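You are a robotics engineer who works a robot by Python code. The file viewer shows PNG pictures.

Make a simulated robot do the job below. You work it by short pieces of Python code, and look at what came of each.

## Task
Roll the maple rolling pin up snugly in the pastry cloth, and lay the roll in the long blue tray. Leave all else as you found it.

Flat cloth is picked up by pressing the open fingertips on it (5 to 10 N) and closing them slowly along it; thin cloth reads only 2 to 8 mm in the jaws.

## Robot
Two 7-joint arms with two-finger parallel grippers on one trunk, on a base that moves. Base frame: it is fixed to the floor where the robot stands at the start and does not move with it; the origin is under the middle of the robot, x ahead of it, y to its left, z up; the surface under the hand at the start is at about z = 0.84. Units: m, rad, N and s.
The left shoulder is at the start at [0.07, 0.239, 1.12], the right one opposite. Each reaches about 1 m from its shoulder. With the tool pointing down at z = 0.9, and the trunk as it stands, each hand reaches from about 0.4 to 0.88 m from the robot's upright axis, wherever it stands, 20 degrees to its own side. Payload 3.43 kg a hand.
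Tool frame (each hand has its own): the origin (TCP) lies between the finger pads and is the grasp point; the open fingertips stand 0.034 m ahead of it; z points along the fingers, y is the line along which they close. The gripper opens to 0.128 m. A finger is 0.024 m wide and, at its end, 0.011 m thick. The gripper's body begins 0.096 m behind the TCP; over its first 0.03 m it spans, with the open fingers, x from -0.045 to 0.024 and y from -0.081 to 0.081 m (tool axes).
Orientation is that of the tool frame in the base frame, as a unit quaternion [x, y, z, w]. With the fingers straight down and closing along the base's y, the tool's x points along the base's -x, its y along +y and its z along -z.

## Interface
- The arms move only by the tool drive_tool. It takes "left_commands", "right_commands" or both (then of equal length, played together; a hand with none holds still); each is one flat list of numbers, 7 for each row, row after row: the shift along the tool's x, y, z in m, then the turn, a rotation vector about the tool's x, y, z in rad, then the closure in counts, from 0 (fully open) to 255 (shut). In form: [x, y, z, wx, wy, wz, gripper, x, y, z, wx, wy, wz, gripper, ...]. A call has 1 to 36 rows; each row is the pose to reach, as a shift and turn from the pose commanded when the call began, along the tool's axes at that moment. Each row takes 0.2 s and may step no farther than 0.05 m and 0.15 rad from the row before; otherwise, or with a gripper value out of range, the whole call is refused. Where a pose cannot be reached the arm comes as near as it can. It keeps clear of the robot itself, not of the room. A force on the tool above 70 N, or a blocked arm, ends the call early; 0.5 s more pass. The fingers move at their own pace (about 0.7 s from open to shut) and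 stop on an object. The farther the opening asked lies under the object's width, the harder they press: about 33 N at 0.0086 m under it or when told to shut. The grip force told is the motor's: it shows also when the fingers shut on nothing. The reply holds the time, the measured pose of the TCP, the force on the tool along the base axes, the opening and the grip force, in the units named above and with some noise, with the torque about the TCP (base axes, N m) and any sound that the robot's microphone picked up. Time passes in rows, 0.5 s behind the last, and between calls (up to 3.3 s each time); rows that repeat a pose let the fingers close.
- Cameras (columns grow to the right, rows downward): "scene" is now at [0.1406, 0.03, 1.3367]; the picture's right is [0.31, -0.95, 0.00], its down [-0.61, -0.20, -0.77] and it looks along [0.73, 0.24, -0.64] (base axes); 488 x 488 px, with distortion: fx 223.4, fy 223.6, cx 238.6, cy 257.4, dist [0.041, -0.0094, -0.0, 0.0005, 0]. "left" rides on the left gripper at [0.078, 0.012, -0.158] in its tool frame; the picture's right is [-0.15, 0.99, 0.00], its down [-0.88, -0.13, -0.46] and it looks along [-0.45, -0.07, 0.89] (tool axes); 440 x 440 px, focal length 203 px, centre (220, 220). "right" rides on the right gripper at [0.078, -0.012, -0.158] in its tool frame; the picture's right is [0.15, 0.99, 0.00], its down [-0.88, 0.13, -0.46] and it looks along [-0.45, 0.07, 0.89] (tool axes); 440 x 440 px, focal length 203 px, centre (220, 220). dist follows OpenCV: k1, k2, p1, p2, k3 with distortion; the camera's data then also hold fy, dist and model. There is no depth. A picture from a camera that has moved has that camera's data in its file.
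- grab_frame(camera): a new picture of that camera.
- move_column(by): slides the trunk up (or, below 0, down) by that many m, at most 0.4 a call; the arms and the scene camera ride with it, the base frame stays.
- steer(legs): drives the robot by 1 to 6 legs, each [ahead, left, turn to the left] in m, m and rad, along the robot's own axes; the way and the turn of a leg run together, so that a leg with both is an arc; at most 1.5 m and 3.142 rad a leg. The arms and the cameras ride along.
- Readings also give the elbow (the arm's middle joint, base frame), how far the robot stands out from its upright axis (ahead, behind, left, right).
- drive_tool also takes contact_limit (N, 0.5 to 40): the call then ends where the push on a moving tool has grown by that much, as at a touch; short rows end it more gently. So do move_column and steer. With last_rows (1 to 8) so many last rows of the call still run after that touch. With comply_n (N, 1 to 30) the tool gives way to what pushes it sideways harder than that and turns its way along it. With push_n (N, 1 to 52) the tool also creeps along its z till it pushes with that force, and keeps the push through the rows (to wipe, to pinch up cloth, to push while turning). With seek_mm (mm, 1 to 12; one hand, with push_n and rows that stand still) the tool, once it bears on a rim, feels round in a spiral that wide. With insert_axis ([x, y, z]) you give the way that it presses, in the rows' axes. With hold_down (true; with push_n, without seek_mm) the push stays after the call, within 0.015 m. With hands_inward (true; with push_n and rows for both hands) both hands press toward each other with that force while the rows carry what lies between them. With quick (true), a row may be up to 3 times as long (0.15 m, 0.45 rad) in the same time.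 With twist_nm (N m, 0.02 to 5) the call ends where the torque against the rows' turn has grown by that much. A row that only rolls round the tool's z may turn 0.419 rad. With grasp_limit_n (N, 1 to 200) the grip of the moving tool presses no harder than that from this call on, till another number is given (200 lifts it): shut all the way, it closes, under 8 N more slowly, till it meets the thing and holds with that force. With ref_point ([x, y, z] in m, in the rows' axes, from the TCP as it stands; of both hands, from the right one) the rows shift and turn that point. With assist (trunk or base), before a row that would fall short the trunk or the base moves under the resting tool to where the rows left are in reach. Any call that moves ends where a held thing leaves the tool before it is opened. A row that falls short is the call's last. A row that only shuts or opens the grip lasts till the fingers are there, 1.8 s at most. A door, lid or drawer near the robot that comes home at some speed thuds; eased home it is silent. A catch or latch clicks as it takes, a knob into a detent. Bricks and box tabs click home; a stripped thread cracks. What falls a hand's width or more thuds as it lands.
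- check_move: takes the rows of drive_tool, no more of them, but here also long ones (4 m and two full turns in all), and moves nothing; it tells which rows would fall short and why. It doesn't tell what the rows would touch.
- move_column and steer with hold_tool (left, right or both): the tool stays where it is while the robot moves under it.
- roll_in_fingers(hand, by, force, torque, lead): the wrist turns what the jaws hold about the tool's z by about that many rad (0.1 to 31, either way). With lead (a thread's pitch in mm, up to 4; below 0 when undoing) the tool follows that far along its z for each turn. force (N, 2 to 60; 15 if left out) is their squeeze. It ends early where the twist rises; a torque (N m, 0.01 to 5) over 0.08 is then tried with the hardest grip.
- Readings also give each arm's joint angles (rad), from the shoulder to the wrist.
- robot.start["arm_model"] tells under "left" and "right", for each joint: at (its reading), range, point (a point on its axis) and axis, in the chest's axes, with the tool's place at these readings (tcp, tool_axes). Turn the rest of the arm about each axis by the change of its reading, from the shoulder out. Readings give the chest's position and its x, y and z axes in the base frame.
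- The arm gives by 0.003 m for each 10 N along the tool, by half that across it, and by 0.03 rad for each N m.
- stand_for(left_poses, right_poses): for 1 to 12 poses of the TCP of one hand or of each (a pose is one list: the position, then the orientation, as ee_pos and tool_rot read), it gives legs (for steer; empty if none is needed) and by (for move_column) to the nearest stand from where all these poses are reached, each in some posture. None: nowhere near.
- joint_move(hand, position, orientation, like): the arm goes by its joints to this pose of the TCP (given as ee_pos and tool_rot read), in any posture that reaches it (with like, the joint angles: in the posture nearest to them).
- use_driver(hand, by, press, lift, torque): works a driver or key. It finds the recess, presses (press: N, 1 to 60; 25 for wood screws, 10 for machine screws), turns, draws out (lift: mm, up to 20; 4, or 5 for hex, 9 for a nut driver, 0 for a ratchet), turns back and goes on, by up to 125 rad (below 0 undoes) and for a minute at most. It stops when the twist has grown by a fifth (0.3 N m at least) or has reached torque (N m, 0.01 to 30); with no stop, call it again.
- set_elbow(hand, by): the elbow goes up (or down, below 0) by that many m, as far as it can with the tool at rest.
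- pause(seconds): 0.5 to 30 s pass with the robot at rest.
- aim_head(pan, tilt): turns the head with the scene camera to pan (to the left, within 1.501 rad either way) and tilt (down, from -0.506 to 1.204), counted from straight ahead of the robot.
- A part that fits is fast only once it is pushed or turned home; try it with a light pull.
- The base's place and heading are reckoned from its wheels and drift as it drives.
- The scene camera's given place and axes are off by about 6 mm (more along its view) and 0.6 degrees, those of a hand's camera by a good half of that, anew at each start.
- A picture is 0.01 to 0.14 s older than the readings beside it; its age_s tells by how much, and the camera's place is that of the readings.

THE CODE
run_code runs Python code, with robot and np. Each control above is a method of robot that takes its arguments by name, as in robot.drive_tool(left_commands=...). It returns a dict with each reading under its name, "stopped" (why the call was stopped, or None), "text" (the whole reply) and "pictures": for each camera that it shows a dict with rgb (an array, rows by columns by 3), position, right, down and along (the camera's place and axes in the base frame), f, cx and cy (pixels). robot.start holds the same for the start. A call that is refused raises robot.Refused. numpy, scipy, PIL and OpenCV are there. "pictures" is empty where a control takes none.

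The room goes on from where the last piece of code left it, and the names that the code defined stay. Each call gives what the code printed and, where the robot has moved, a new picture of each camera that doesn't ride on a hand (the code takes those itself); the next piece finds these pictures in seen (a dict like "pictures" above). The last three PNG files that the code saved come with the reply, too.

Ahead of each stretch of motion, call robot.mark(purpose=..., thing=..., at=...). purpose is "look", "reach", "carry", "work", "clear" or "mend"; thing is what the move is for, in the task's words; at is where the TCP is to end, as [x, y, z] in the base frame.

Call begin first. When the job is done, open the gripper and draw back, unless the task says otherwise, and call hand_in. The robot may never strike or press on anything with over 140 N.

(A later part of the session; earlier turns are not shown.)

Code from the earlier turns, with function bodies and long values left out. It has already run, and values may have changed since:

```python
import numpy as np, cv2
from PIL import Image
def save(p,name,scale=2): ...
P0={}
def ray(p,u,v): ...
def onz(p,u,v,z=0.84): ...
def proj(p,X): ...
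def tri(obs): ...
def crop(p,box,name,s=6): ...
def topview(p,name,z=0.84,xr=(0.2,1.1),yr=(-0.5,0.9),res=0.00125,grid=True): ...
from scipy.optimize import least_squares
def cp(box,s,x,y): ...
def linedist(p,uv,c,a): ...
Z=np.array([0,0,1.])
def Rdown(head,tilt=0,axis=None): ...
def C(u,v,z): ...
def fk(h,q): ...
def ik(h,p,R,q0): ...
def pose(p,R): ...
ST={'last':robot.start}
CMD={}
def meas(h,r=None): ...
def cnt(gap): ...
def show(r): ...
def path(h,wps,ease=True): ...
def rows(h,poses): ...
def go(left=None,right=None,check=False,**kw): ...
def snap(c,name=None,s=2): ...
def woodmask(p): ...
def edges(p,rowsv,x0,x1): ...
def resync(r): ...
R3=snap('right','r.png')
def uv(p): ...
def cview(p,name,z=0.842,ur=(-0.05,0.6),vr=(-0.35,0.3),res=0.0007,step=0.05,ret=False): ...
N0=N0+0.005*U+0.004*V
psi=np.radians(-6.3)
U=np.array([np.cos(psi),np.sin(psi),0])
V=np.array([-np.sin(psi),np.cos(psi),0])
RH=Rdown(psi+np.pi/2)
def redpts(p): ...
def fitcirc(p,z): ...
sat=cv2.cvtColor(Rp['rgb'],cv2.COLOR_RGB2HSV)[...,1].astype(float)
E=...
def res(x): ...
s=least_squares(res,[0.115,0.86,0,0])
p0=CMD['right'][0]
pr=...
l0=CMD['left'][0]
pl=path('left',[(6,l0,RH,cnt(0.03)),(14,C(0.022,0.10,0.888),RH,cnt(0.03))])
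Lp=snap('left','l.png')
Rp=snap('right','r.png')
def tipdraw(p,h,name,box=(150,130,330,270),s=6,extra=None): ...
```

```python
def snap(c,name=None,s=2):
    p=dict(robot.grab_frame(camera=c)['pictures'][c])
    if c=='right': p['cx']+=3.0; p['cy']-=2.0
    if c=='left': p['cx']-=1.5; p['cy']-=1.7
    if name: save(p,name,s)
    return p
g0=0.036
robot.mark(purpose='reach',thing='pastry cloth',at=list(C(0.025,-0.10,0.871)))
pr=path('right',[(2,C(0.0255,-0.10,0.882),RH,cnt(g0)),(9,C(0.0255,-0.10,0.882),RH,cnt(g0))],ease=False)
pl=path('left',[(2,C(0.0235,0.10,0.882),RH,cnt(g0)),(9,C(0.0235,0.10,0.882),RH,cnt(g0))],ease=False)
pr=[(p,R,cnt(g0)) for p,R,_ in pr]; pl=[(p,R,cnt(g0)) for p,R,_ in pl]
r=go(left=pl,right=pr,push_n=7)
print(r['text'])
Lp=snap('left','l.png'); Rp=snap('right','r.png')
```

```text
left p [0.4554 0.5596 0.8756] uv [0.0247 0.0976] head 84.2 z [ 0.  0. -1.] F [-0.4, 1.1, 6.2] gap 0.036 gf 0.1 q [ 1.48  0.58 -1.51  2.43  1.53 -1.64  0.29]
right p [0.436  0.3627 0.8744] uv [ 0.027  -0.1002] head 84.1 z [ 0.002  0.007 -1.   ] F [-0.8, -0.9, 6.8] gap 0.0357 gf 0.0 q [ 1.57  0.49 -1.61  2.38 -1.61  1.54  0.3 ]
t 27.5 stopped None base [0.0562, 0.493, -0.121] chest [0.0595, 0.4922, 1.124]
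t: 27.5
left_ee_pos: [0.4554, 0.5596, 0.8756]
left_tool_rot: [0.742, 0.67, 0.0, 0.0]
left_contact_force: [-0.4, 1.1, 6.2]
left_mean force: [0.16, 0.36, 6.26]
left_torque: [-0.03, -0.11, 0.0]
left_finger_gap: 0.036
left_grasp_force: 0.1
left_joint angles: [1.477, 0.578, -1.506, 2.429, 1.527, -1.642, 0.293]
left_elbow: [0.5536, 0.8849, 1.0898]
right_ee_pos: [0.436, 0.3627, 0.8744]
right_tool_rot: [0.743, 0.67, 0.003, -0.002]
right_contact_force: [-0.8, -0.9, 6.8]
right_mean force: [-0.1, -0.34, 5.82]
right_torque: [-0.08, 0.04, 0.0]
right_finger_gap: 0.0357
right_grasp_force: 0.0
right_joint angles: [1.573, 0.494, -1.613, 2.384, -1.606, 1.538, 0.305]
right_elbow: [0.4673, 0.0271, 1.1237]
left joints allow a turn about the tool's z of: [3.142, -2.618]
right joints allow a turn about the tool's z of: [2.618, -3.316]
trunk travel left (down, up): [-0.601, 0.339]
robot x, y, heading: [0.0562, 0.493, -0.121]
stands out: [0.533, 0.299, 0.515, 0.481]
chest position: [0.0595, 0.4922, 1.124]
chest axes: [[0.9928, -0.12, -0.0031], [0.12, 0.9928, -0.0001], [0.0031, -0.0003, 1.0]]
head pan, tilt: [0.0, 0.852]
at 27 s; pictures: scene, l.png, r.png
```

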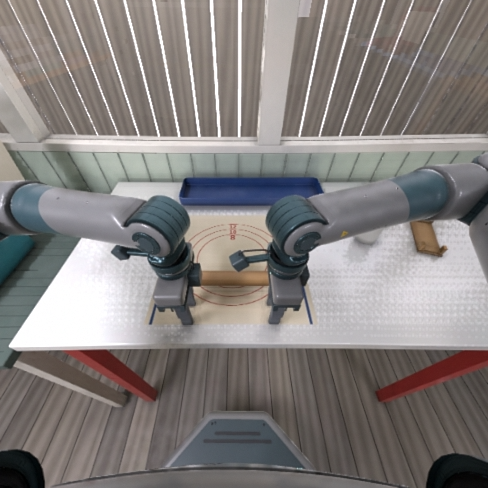

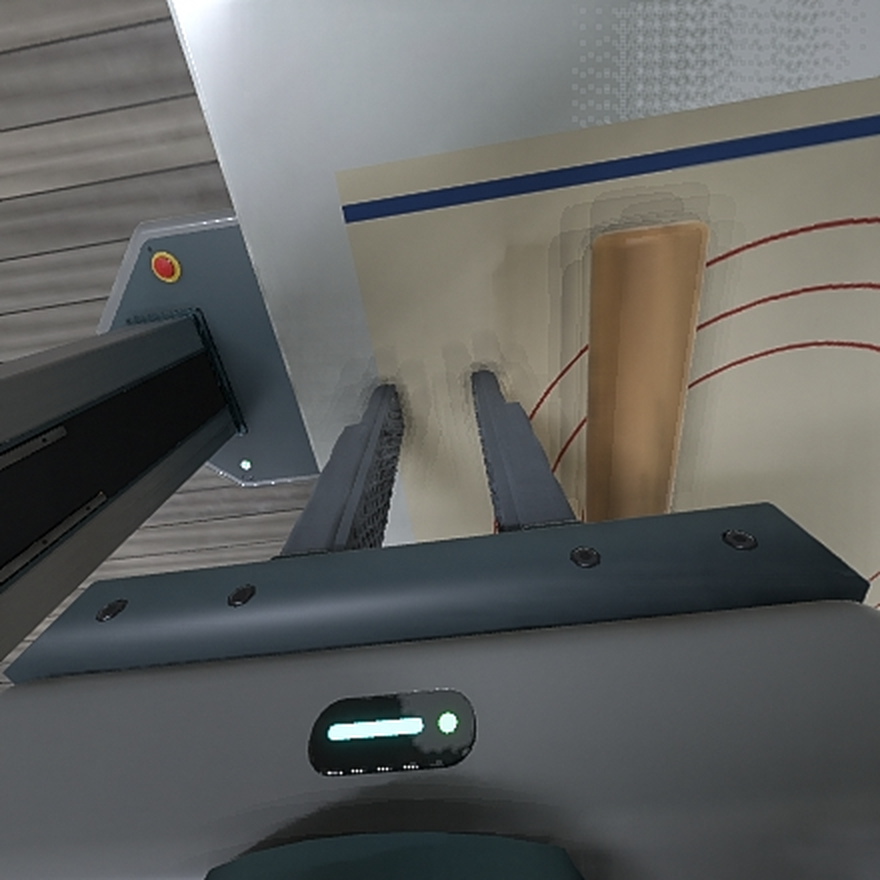

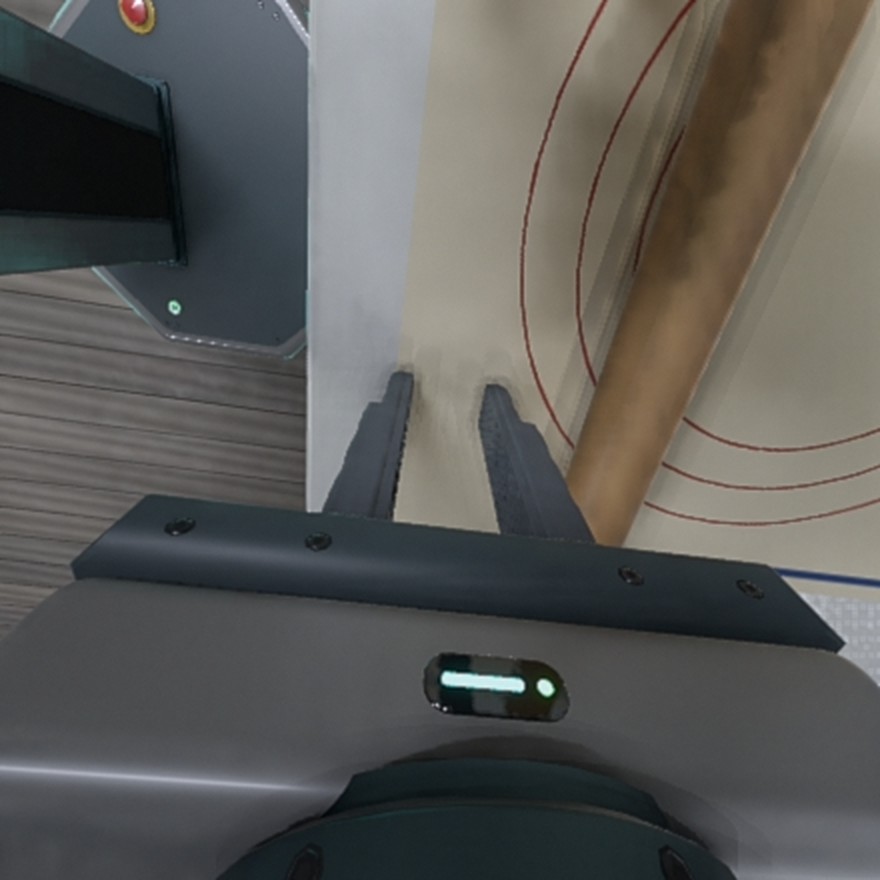

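```python
robot.mark(purpose='work',thing='pastry cloth',at=list(C(0.042,-0.10,0.875)))
def pinch(h):
    p0,R0,_=CMD[h]; o=[]
    for k in range(1,11): o.append((p0+U*0.016*min(1,(k+0.5)/10),R0,cnt(g0*(1-k/10))))
    o+= [o[-1]]*2
    return o
r=go(left=pinch('left'),right=pinch('right'),push_n=7)
Lp=snap('left','l.png'); Rp=snap('right','r.png')
```

```text
left p [0.4702 0.5577 0.8749] uv [0.0396 0.0974] head 83.8 z [-0.003  0.    -1.   ] F [-0.7, 0.2, 7.0] gap 0.0019 gf 31.5 q [ 1.48  0.59 -1.5   2.39  1.52 -1.64  0.24]
right p [0.4488 0.3611 0.8745] uv [ 0.0399 -0.1004] head 84.2 z [-0.001  0.004 -1.   ] F [-0.7, -0.1, 7.1] gap 0.0017 gf 30.2 q [ 1.57  0.5  -1.61  2.34 -1.6   1.54  0.25]
t 30.0 stopped None base [0.0562, 0.493, -0.121] chest [0.0591, 0.4923, 1.1241]
at 30 s; pictures: scene, l.png, r.png
```

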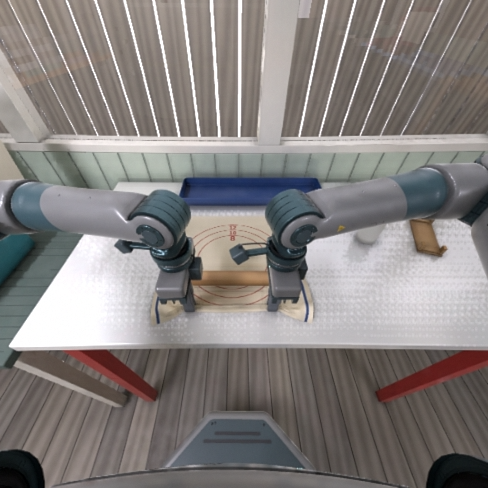

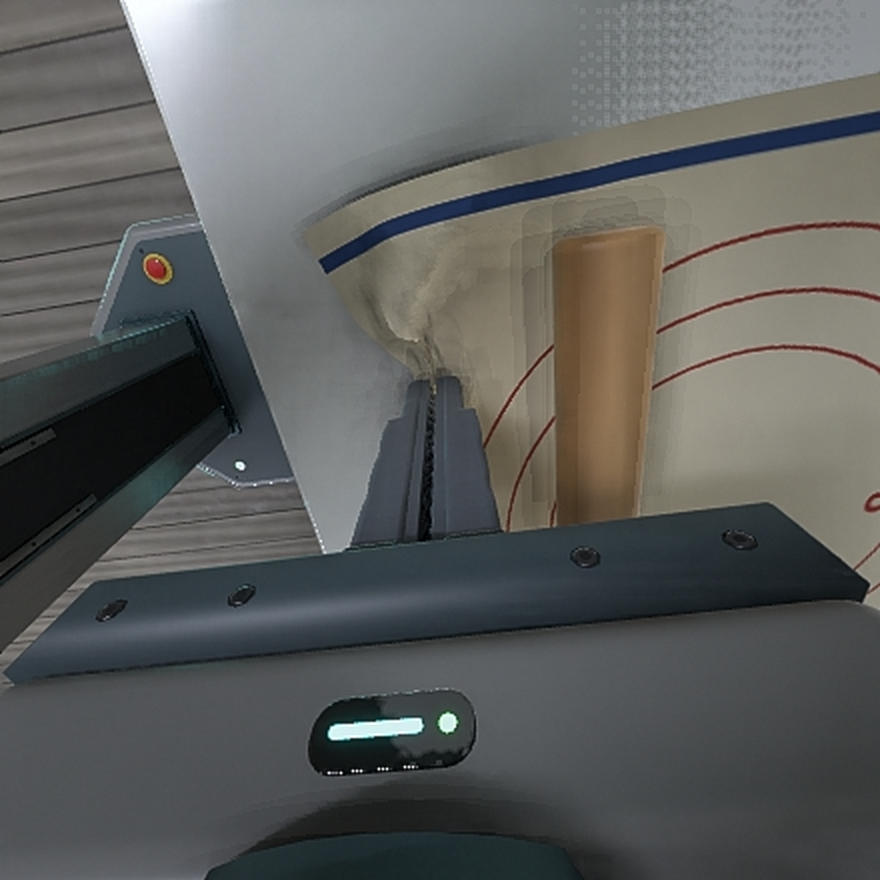

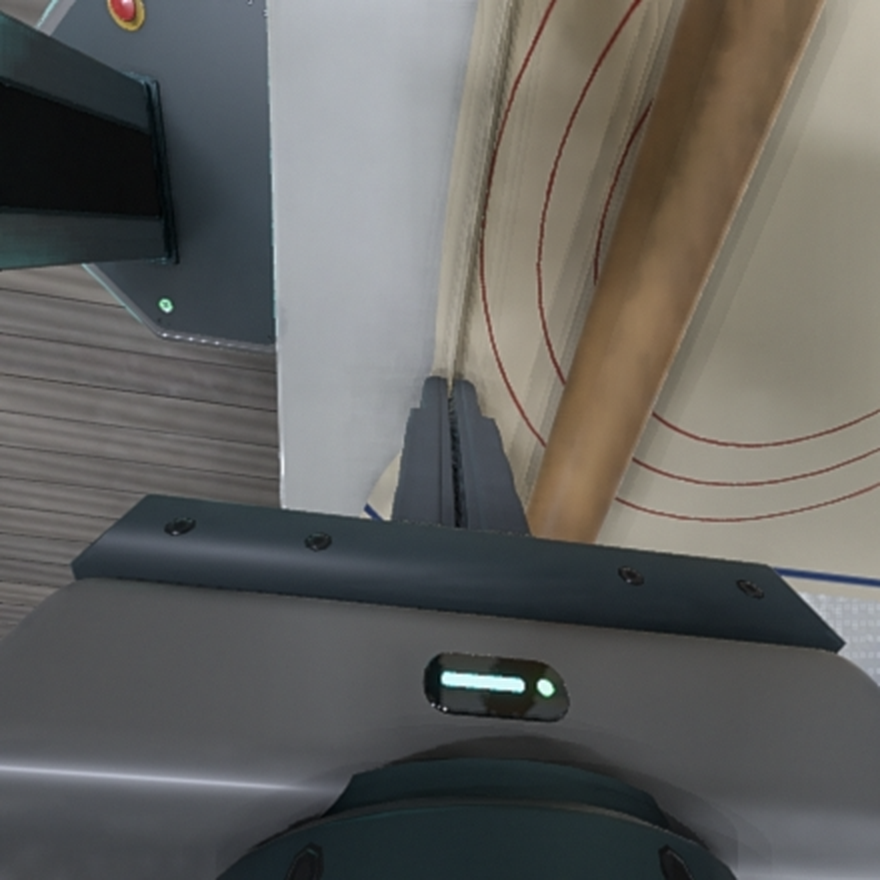

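```python
def tip(u,v,z,th=0):
    R=Rdown(psi+np.pi/2,np.radians(th)); return C(u,v,z)-0.034*R.apply([0,0,1]),R
def both(wps,ease=True,vl=0.098,vr=-0.10,dl=(0,0),dr=(0,0)):
    return dict(left=path('left',[(n,*tip(u+dl[0],vl,z+dl[1],th),g) for n,u,z,th,g in wps],ease),
                right=path('right',[(n,*tip(u+dr[0],vr,z+dr[1],th),g) for n,u,z,th,g in wps],ease))
wps=[(2,0.043,0.856,1,255),(4,0.051,0.875,5,255),(6,0.070,0.894,12,255),(8,0.093,0.902,20,255),(10,0.113,0.899,27,255),(13,0.132,0.893,32,255)]
robot.mark(purpose='work',thing='pastry cloth',at=list(tip(0.132,-0.1,0.893,32)[0]))
b=both(wps); go(**b,check=True); r=go(**b)
Lp=snap('left','l.png'); Rp=snap('right','r.png'); Sp=snap('scene'); crop(Sp,(130,200,340,340),'s.png',5)
```

```text
every row is in reach
left p [0.581 0.548 0.921] uv [0.1508 0.0999] head 83.9 z [-0.526  0.059 -0.848] F [-0.2, -0.8, 0.3] gap 0.0019 gf 30.9 q [ 1.57  0.48 -1.56  1.63  2.09 -1.8  -0.35]
right p [0.5599 0.3504 0.9198] uv [ 0.1515 -0.0988] head 83.4 z [-0.523  0.064 -0.85 ] F [-0.4, 1.0, -0.4] gap 0.0017 gf 30.8 q [ 1.6   0.41 -1.6   1.58 -1.03  1.76 -0.36]
t 33.2 stopped None base [0.0562, 0.493, -0.121] chest [0.0607, 0.4911, 1.1187]
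at 34 s; pictures: scene, l.png, r.png, s.png
```

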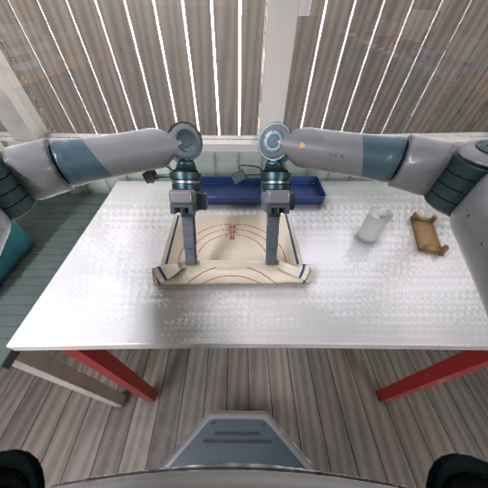

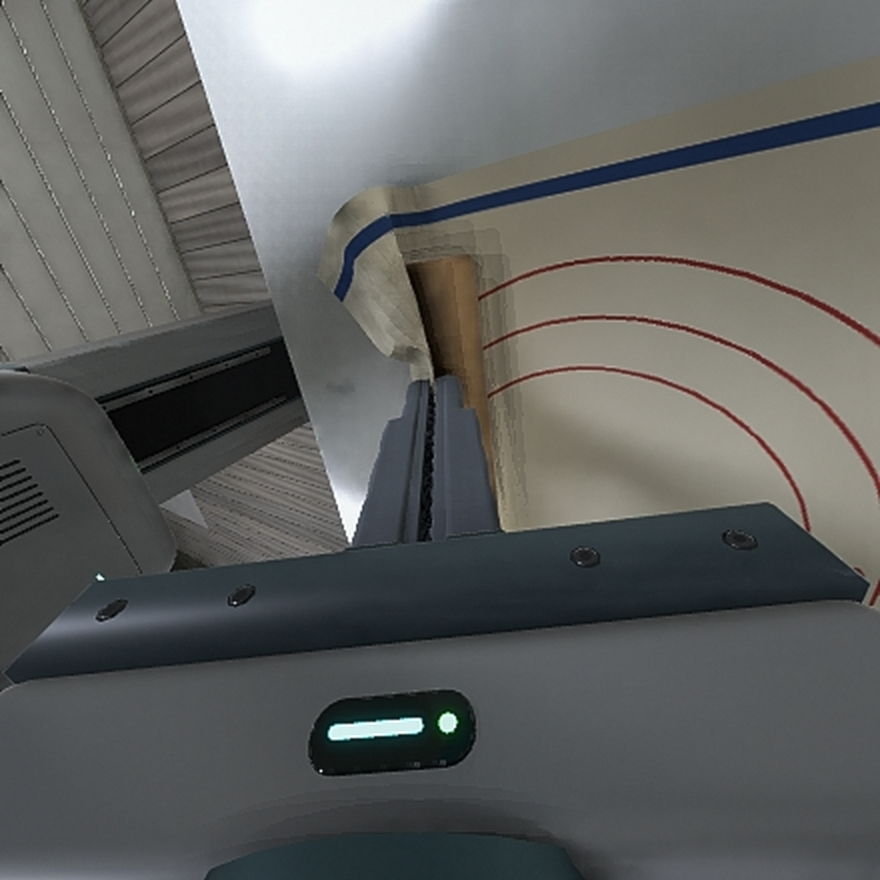

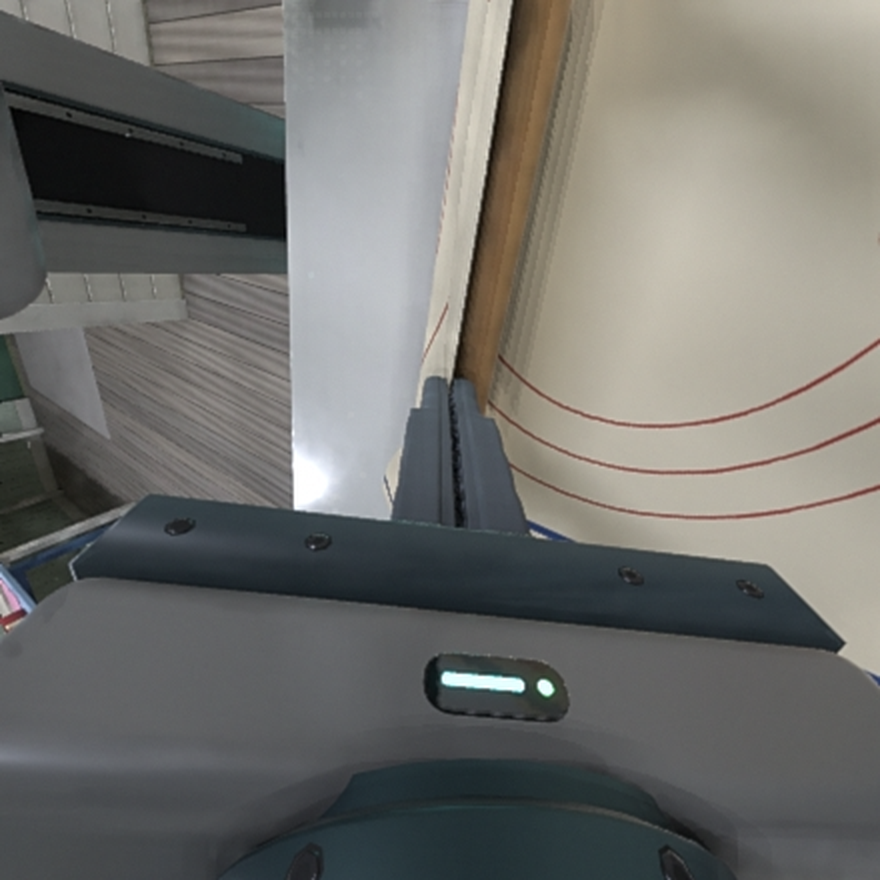

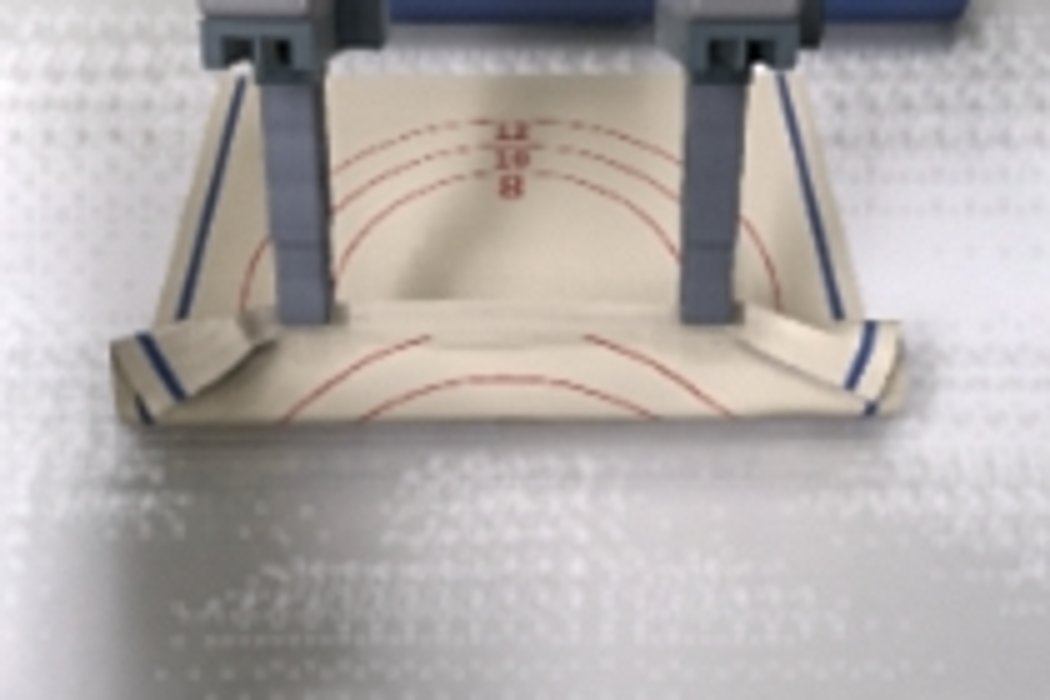

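```python
crop(Lp,(140,70,290,230),'a.png',6)
crop(Rp,(170,0,330,270),'b.png',4)
def tangent_u(p,x,y,zc,r,side):
    # u of a cylinder axis (along V, height zc) whose outline passes the pixel; side=+1: far outline
    o,d=ray(p,x,y); o2=np.array([(o-N0)@U,o[2]]); d2=np.array([d@U,d[2]]); d2/=np.linalg.norm(d2)
    u=o2[0]+d2[0]*(zc-o2[1])/d2[1]
    return round(u-side*r/abs(d2[1]),4)
print('pin L',[tangent_u(Lp,x/2-.5,y/2-.5,0.862,0.0208,1) for x,y in [(474,265),(487,390)]])
print('pin R',[tangent_u(Rp,x/2-.5,y/2-.5,0.862,0.0208,1) for x,y in [(570,5),(530,200),(490,395)]])
print('corner L',tri([(Lp,341/2,299/2),(Sp,*cp((130,200),5,183,397))]))
X,_=tri([(Lp,341/2,299/2),(Sp,*cp((130,200),5,183,397))]); print(uv(X))
X,_=tri([(Lp,365/2,238/2),(Sp,*cp((130,200),5,143,335))]); print(uv(X),_)
```

```text
pin L [np.float64(0.1213), np.float64(0.122)]
pin R [np.float64(0.122), np.float64(0.1221), np.float64(0.1222)]
corner L (array([0.51895675, 0.6075296 , 0.89272257]), [array([-0.4, -0.6]), array([ 0.3, -0. ])])
[0.0826 0.1522 0.8927]
[0.1139 0.177  0.9002] [array([0.3, 0.5]), array([-0.2,  0. ])]
at 34 s; pictures: a.png, b.png
```

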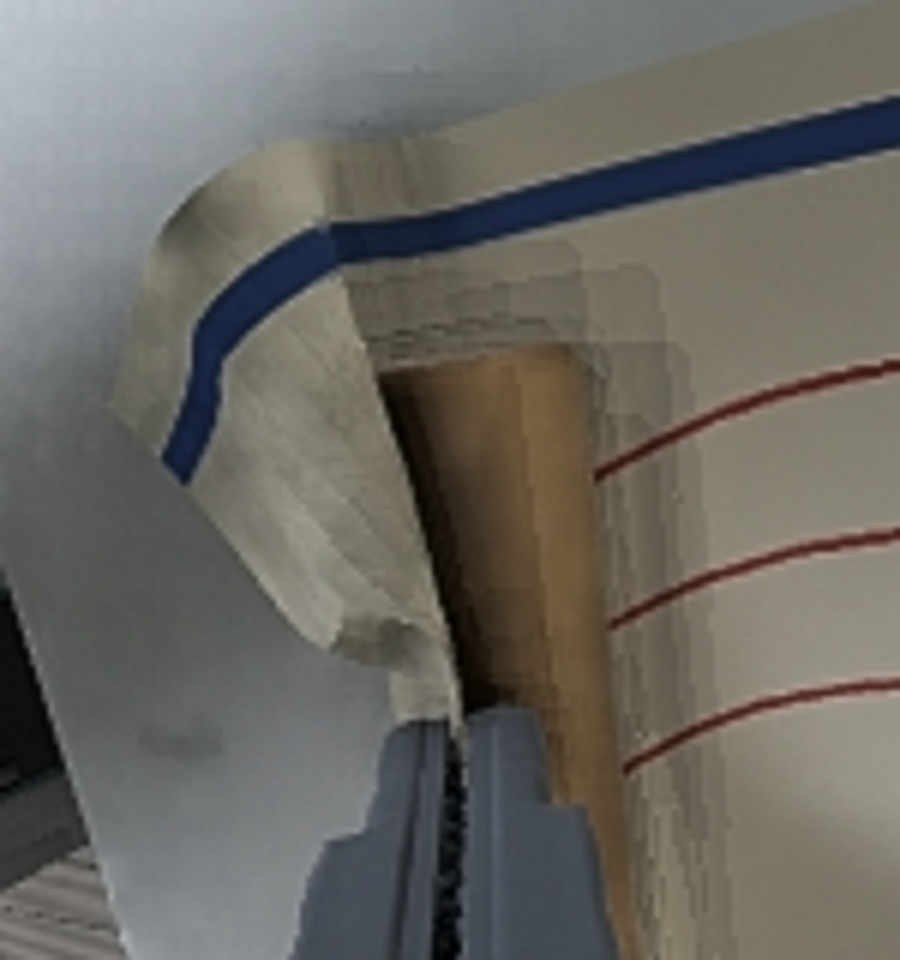

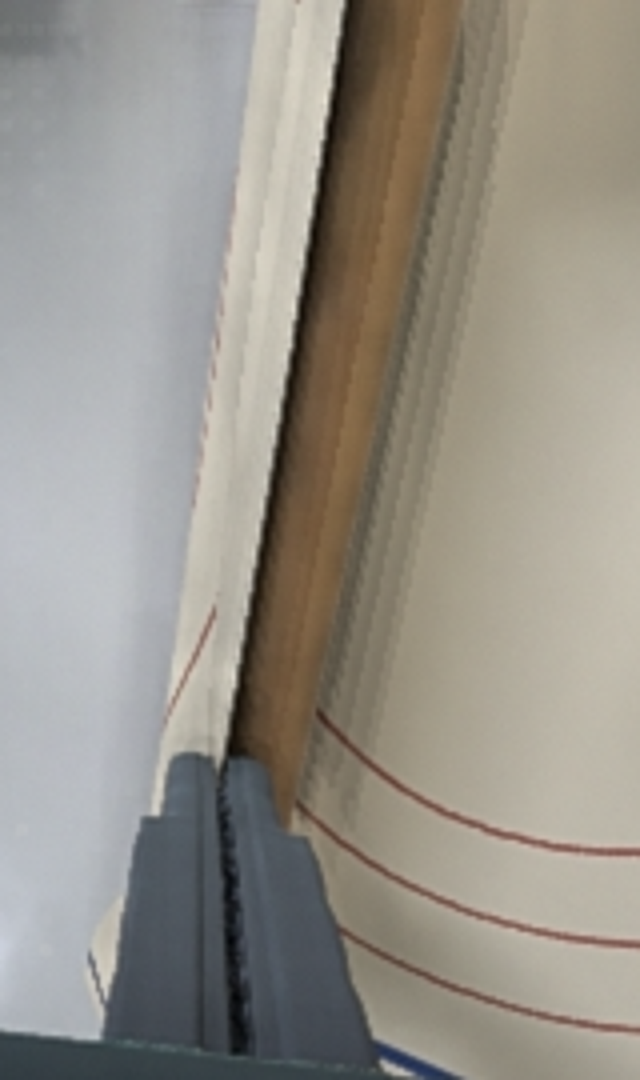

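```python
wps=[(4,0.149,0.884,45,255),(5,0.150,0.883,45,cnt(0.006)),(7,0.160,0.879,45,cnt(0.024)),(11,0.192,0.882,42,cnt(0.028))]
robot.mark(purpose='work',thing='pastry cloth',at=list(tip(0.192,-0.1,0.882,42)[0]))
b=both(wps); go(**b,check=True); r=go(**b)
def look(box=(130,190,340,330)):
    global Lp,Rp,Sp
    Lp=snap('left','l.png'); Rp=snap('right','r.png'); Sp=snap('scene'); crop(Sp,box,'s.png',5)
look()
```

```text
every row is in reach
left p [0.6457 0.5422 0.9053] uv [0.2157 0.1012] head 84.1 z [-0.669  0.07  -0.74 ] F [-0.2, -0.3, -0.1] gap 0.0271 gf 0.1 q [ 1.6   0.33 -1.76  1.18  2.23 -1.9  -0.66]
right p [0.6251 0.3404 0.9036] uv [ 0.2174 -0.1016] head 83.5 z [-0.664  0.078 -0.744] F [-0.7, 0.0, 0.8] gap 0.0273 gf 0.1 q [ 1.64  0.24 -1.84  1.12 -0.85  1.86 -0.7 ]
t 36.9 stopped None base [0.0562, 0.493, -0.121] chest [0.0621, 0.4921, 1.1242]
at 37 s; pictures: scene, l.png, r.png, s.png
```

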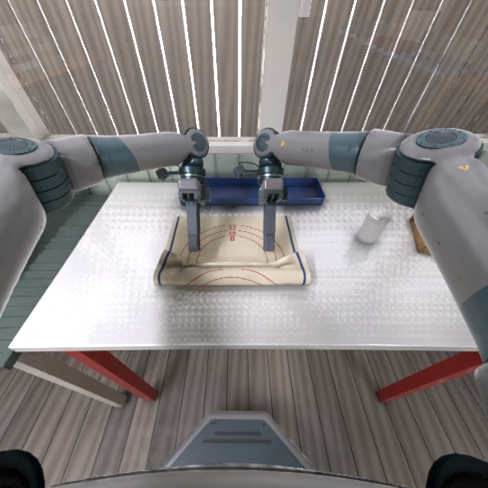

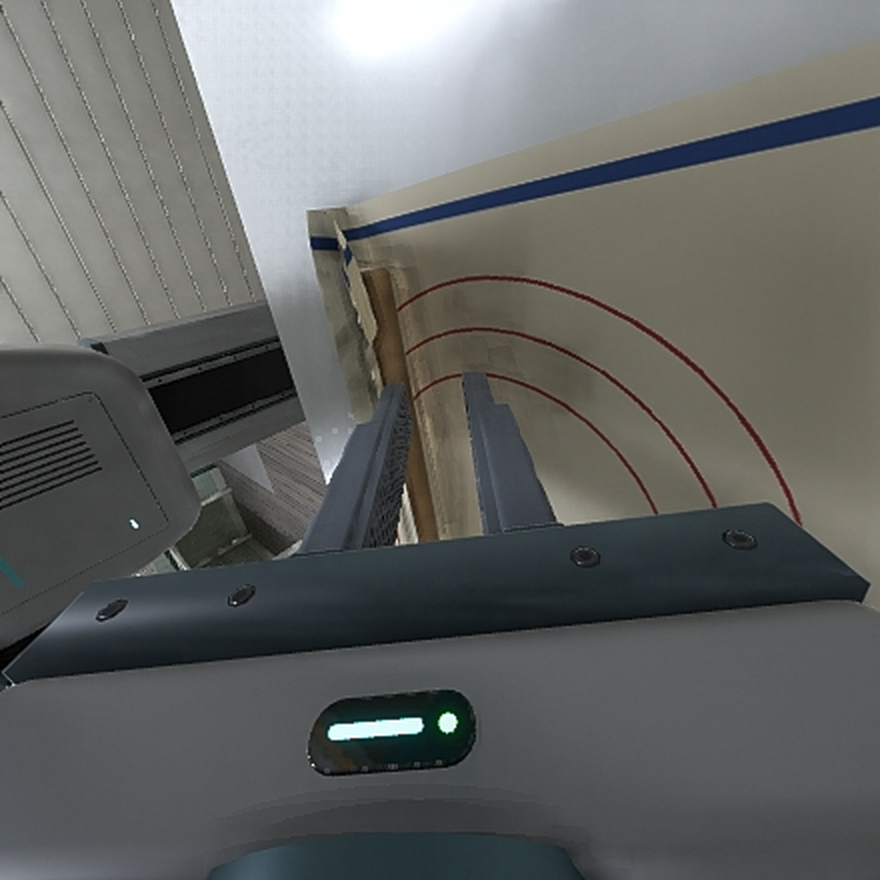

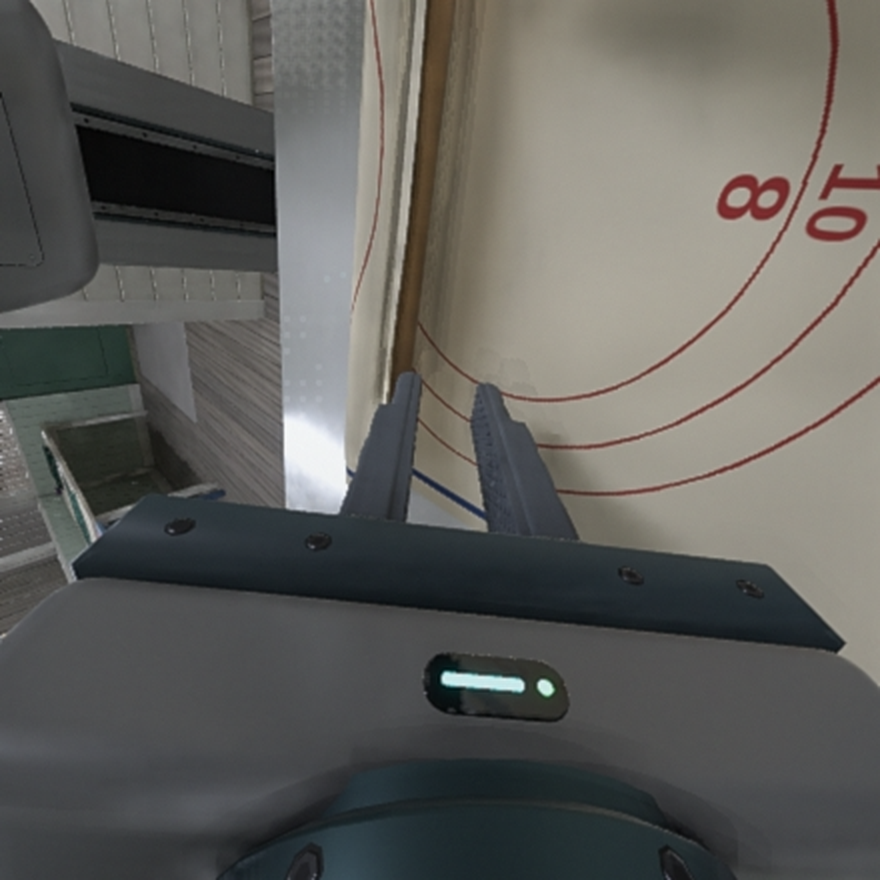

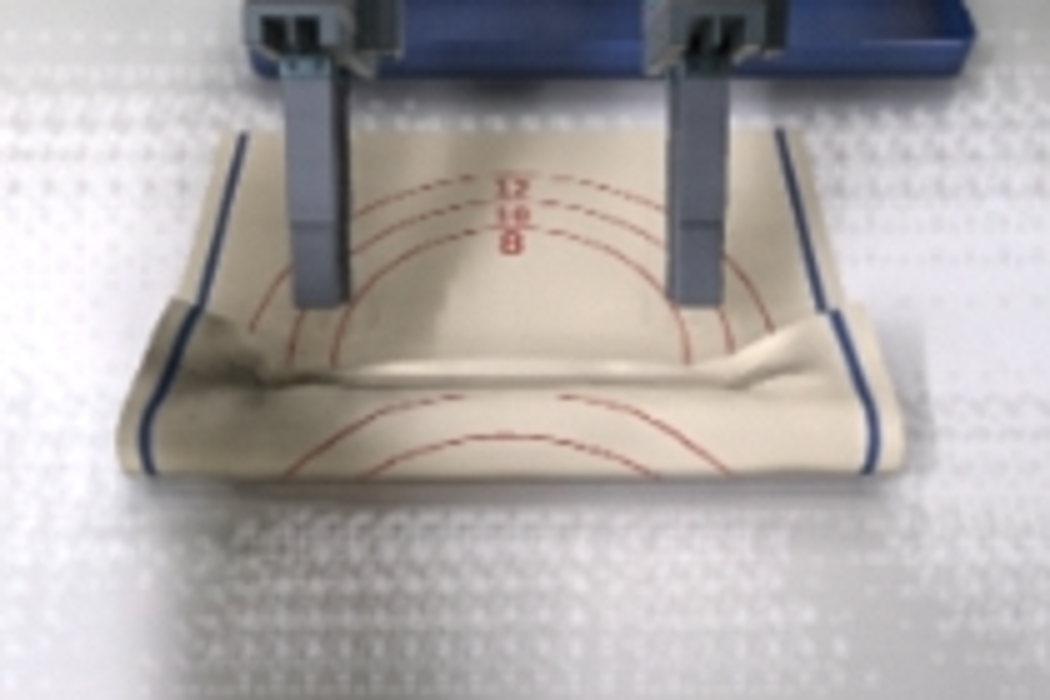

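```python
crop(Lp,(140,90,250,280),'a.png',6)
crop(Rp,(160,0,260,260),'b.png',5)
print('pin L',[tangent_u(Lp,x/2-.5,y/2-.5,0.862,0.0208,1) for x,y in [(387,272),(405,370)]])
print('pin R',[tangent_u(Rp,x/2-.5,y/2-.5,0.862,0.0208,1) for x,y in [(455,5),(434,200),(415,365)]])
X,e=tri([(Lp,349/2,260/2),(Sp,*cp((130,190),5,197,307))]); print(uv(X),e)
print('back outline',tangent_u(Sp,*cp((130,190),5,510,478),0.862,0.022,-1))
```

```text
pin L [np.float64(0.1182), np.float64(0.1179)]
pin R [np.float64(0.1194), np.float64(0.1207), np.float64(0.1211)]
[0.1716 0.1679 0.8985] [array([2.4, 4.6]), array([-1.7,  0. ])]
back outline 0.1143
at 37 s; pictures: a.png, b.png
```

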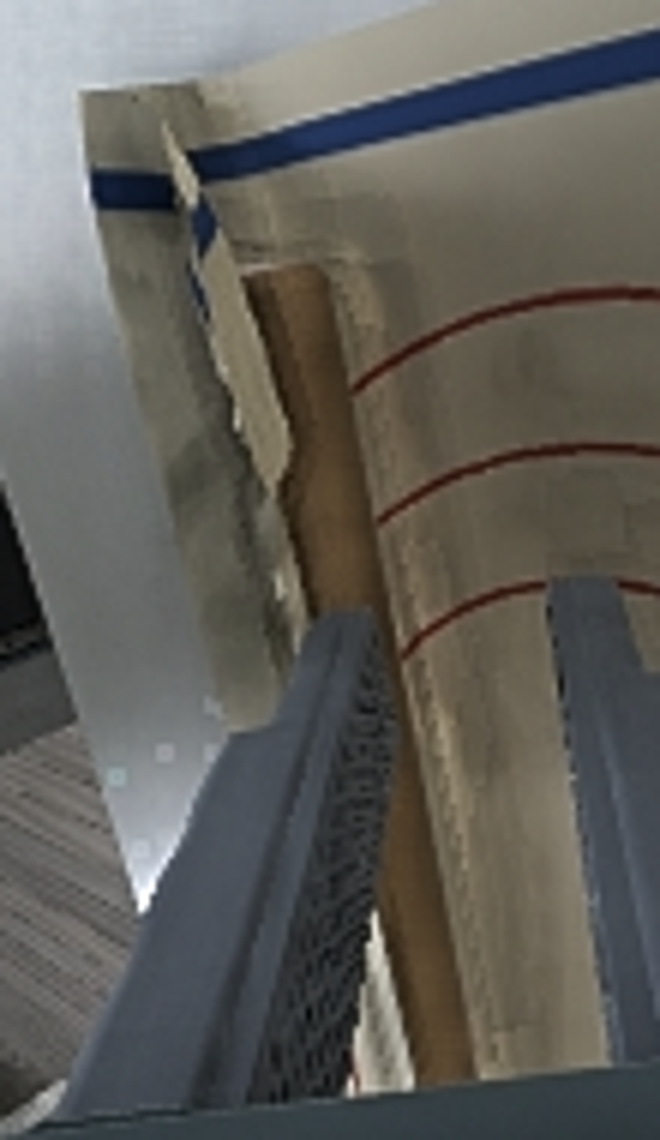

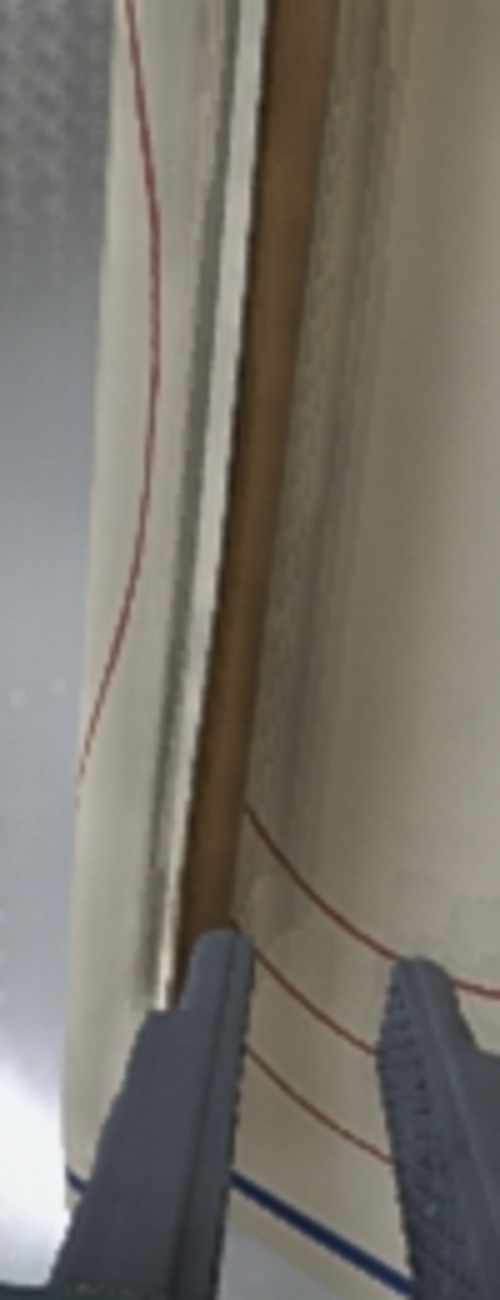

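```python
def ray2(p,x,y):
    o,d=ray(p,x,y); o2=np.array([(o-N0)@U,o[2]]); d2=np.array([d@U,d[2]]); return o2,d2/np.linalg.norm(d2)
def isect(a,b):
    t=np.linalg.solve(np.stack([a[1],-b[1]],1),b[0]-a[0]); return np.round(a[0]+t[0]*a[1],4)
def snapS():
    p=dict(robot.grab_frame(camera='scene')['pictures']['scene']); return p
# several frames averaged for less grain
def avg(c,n=6):
    ps=[snap(c) for _ in range(n)]; p=dict(ps[0]); p['rgb']=np.mean([q['rgb'] for q in ps],0).round().astype(np.uint8); return p
Sp=avg('scene'); Rp=avg('right'); Lp=avg('left')
crop(Sp,(145,240,245,295),'s.png',12); crop(Rp,(170,20,240,120),'b.png',11); crop(Lp,(145,95,215,200),'a.png',11)
sb=(130,190); rb=(160,0)
for nm,ys in dict(edge=358,mid=372,crease=385,red=396).items():
    print(nm,[ (xr,isect(ray2(Sp,*cp(sb,5,510,ys+0)),ray2(Rp,*cp(rb,5,xr,300)))) for xr in (158,205,222,243)])
```

```text
edge [(158, array([0.1416, 0.891 ])), (205, array([0.1468, 0.8848])), (222, array([0.1487, 0.8826])), (243, array([0.151 , 0.8798]))]
mid [(158, array([0.1361, 0.8865])), (205, array([0.1413, 0.88  ])), (222, array([0.1432, 0.8777])), (243, array([0.1456, 0.8748]))]
crease [(158, array([0.1309, 0.8823])), (205, array([0.1363, 0.8756])), (222, array([0.1382, 0.8731])), (243, array([0.1406, 0.8701]))]
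red [(158, array([0.1266, 0.8787])), (205, array([0.132 , 0.8718])), (222, array([0.1339, 0.8693])), (243, array([0.1364, 0.8662]))]
at 37 s; pictures: s.png, b.png, a.png
```

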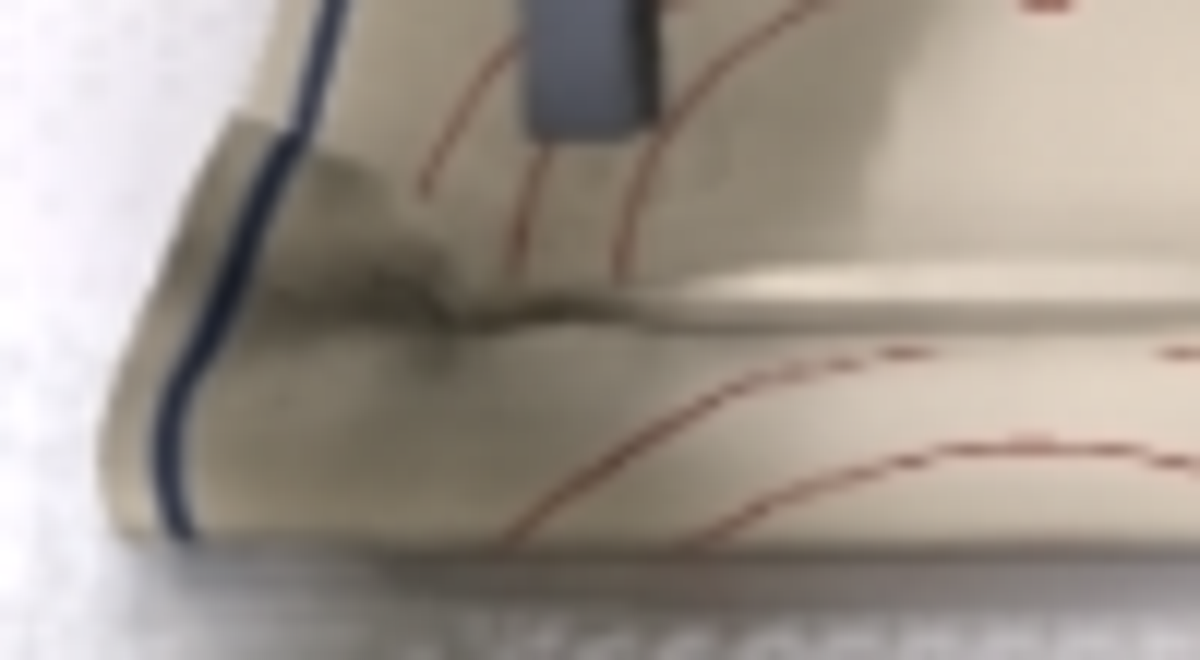

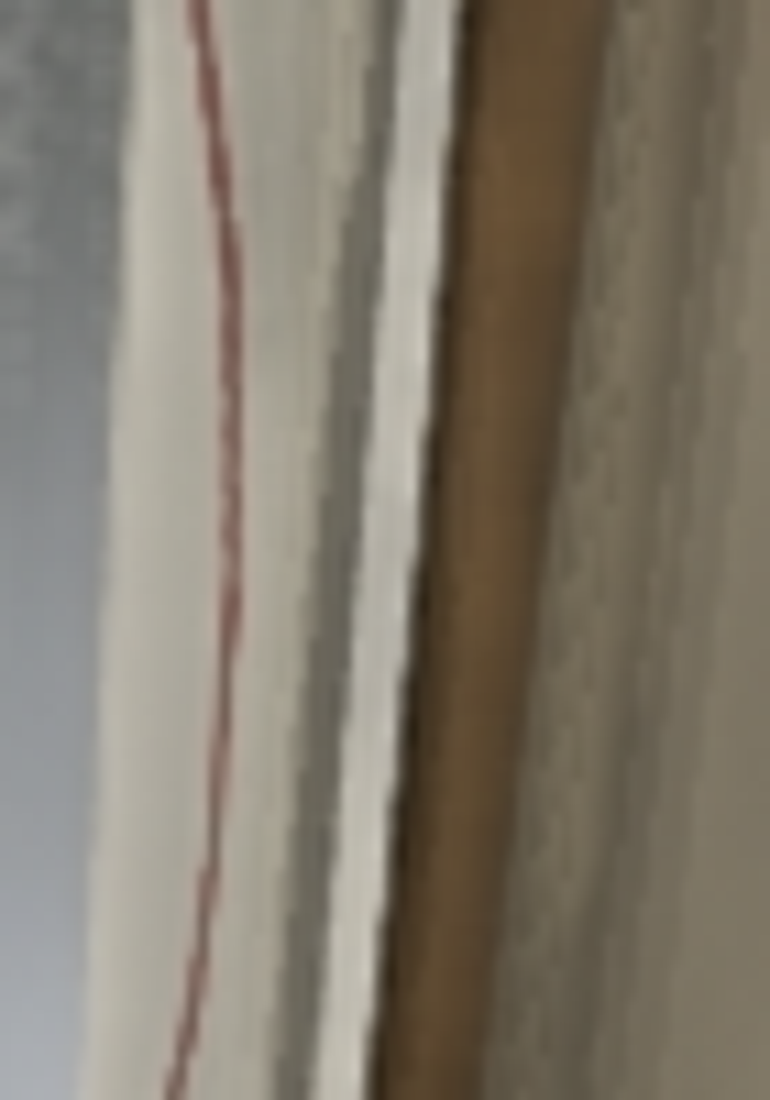

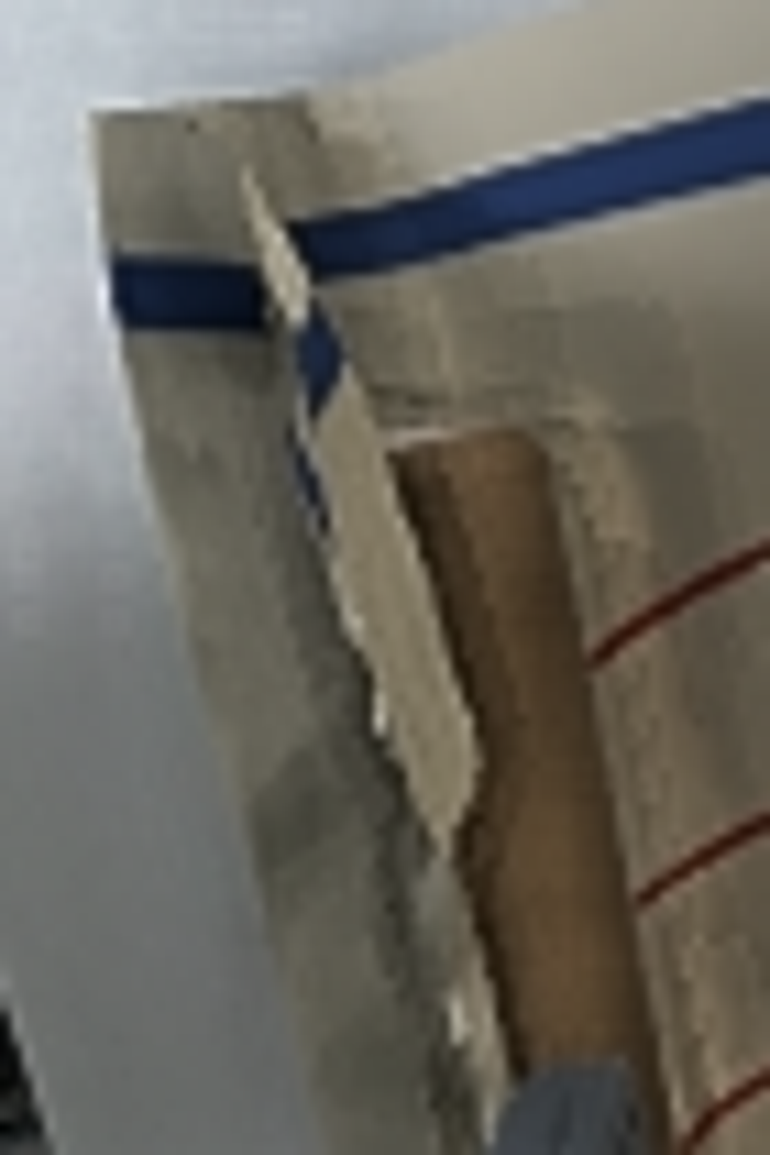

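```python
uc=0.1205
wps=[(3,0.178,0.908,32,cnt(0.022)),(8,0.126,0.905,3,cnt(0.012)),(10,uc,0.8865,0,cnt(0.012)),(12,uc,0.8810,0,cnt(0.027)),(14,uc,0.8745,0,cnt(0.039)),(16,uc,0.866,0,cnt(0.046)),(19,uc,0.851,0,cnt(0.046))]
robot.mark(purpose='work',thing='pastry cloth',at=list(tip(uc,-0.11,0.851,0)[0]))
b=both(wps,vl=0.11,vr=-0.11,dl=(-0.001,0))
# keep the opening from creeping by tiny steps
def tidy(ps,g_prev):
    o=[]
    for i,(p,R,g) in enumerate(ps):
        nxt=[q[2] for q in ps[i:]]
        if abs(g-g_prev)>=6.2: g_prev=g
        o.append((p,R,g_prev))
    return o
for h in b: b[h]=tidy(b[h],CMD[h][2])
print([round(0.128*(1-q[2]/255),4) for q in b['left']])
go(**b,check=True)
```

```text
[0.028, 0.0244, 0.0244, 0.0197, 0.0197, 0.0146, 0.0146, 0.0146, 0.0146, 0.0146, 0.0178, 0.027, 0.0336, 0.039, 0.0436, 0.0436, 0.0436, 0.0436, 0.0436]
every row is in reach
at 37 s; pictures: scene
```

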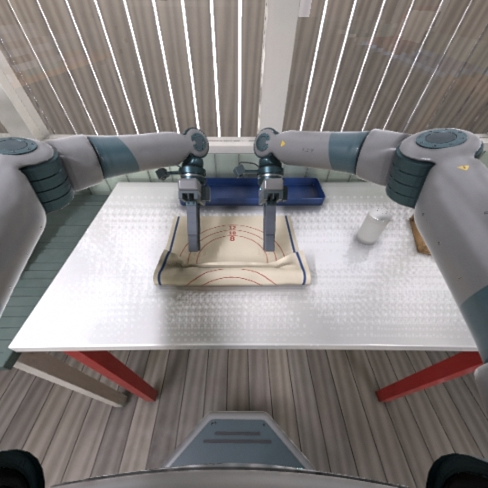

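```python
gs=[.028,.024,.020,.016,.012,.012,.012,.012,.012,.012,.019,.027,.034,.041,.0455,.0455,.0455,.0455,.0455]
for h in b: b[h]=[(p,R,cnt(g_)) for (p,R,_),g_ in zip(b[h],gs)]
r=go(**b)
look()
```

```text
left p [0.5522 0.5624 0.8835] uv [0.1206 0.111 ] head 84.1 z [-0.001  0.004 -1.   ] F [-0.3, 0.2, 0.8] gap 0.045 gf 0.2 q [ 1.75  0.6  -1.81  2.17  1.61 -1.38 -0.01]
right p [0.5302 0.3426 0.8841] uv [ 0.1228 -0.1099] head 83.5 z [-0.001  0.001 -1.   ] F [0.2, 0.4, 0.7] gap 0.0456 gf 0.2 q [ 1.84  0.49 -1.92  2.12 -1.48  1.26 -0.01]
t 41.1 stopped None base [0.0563, 0.493, -0.121] chest [0.0602, 0.4926, 1.1268]
at 41 s; pictures: scene, l.png, r.png, s.png
```

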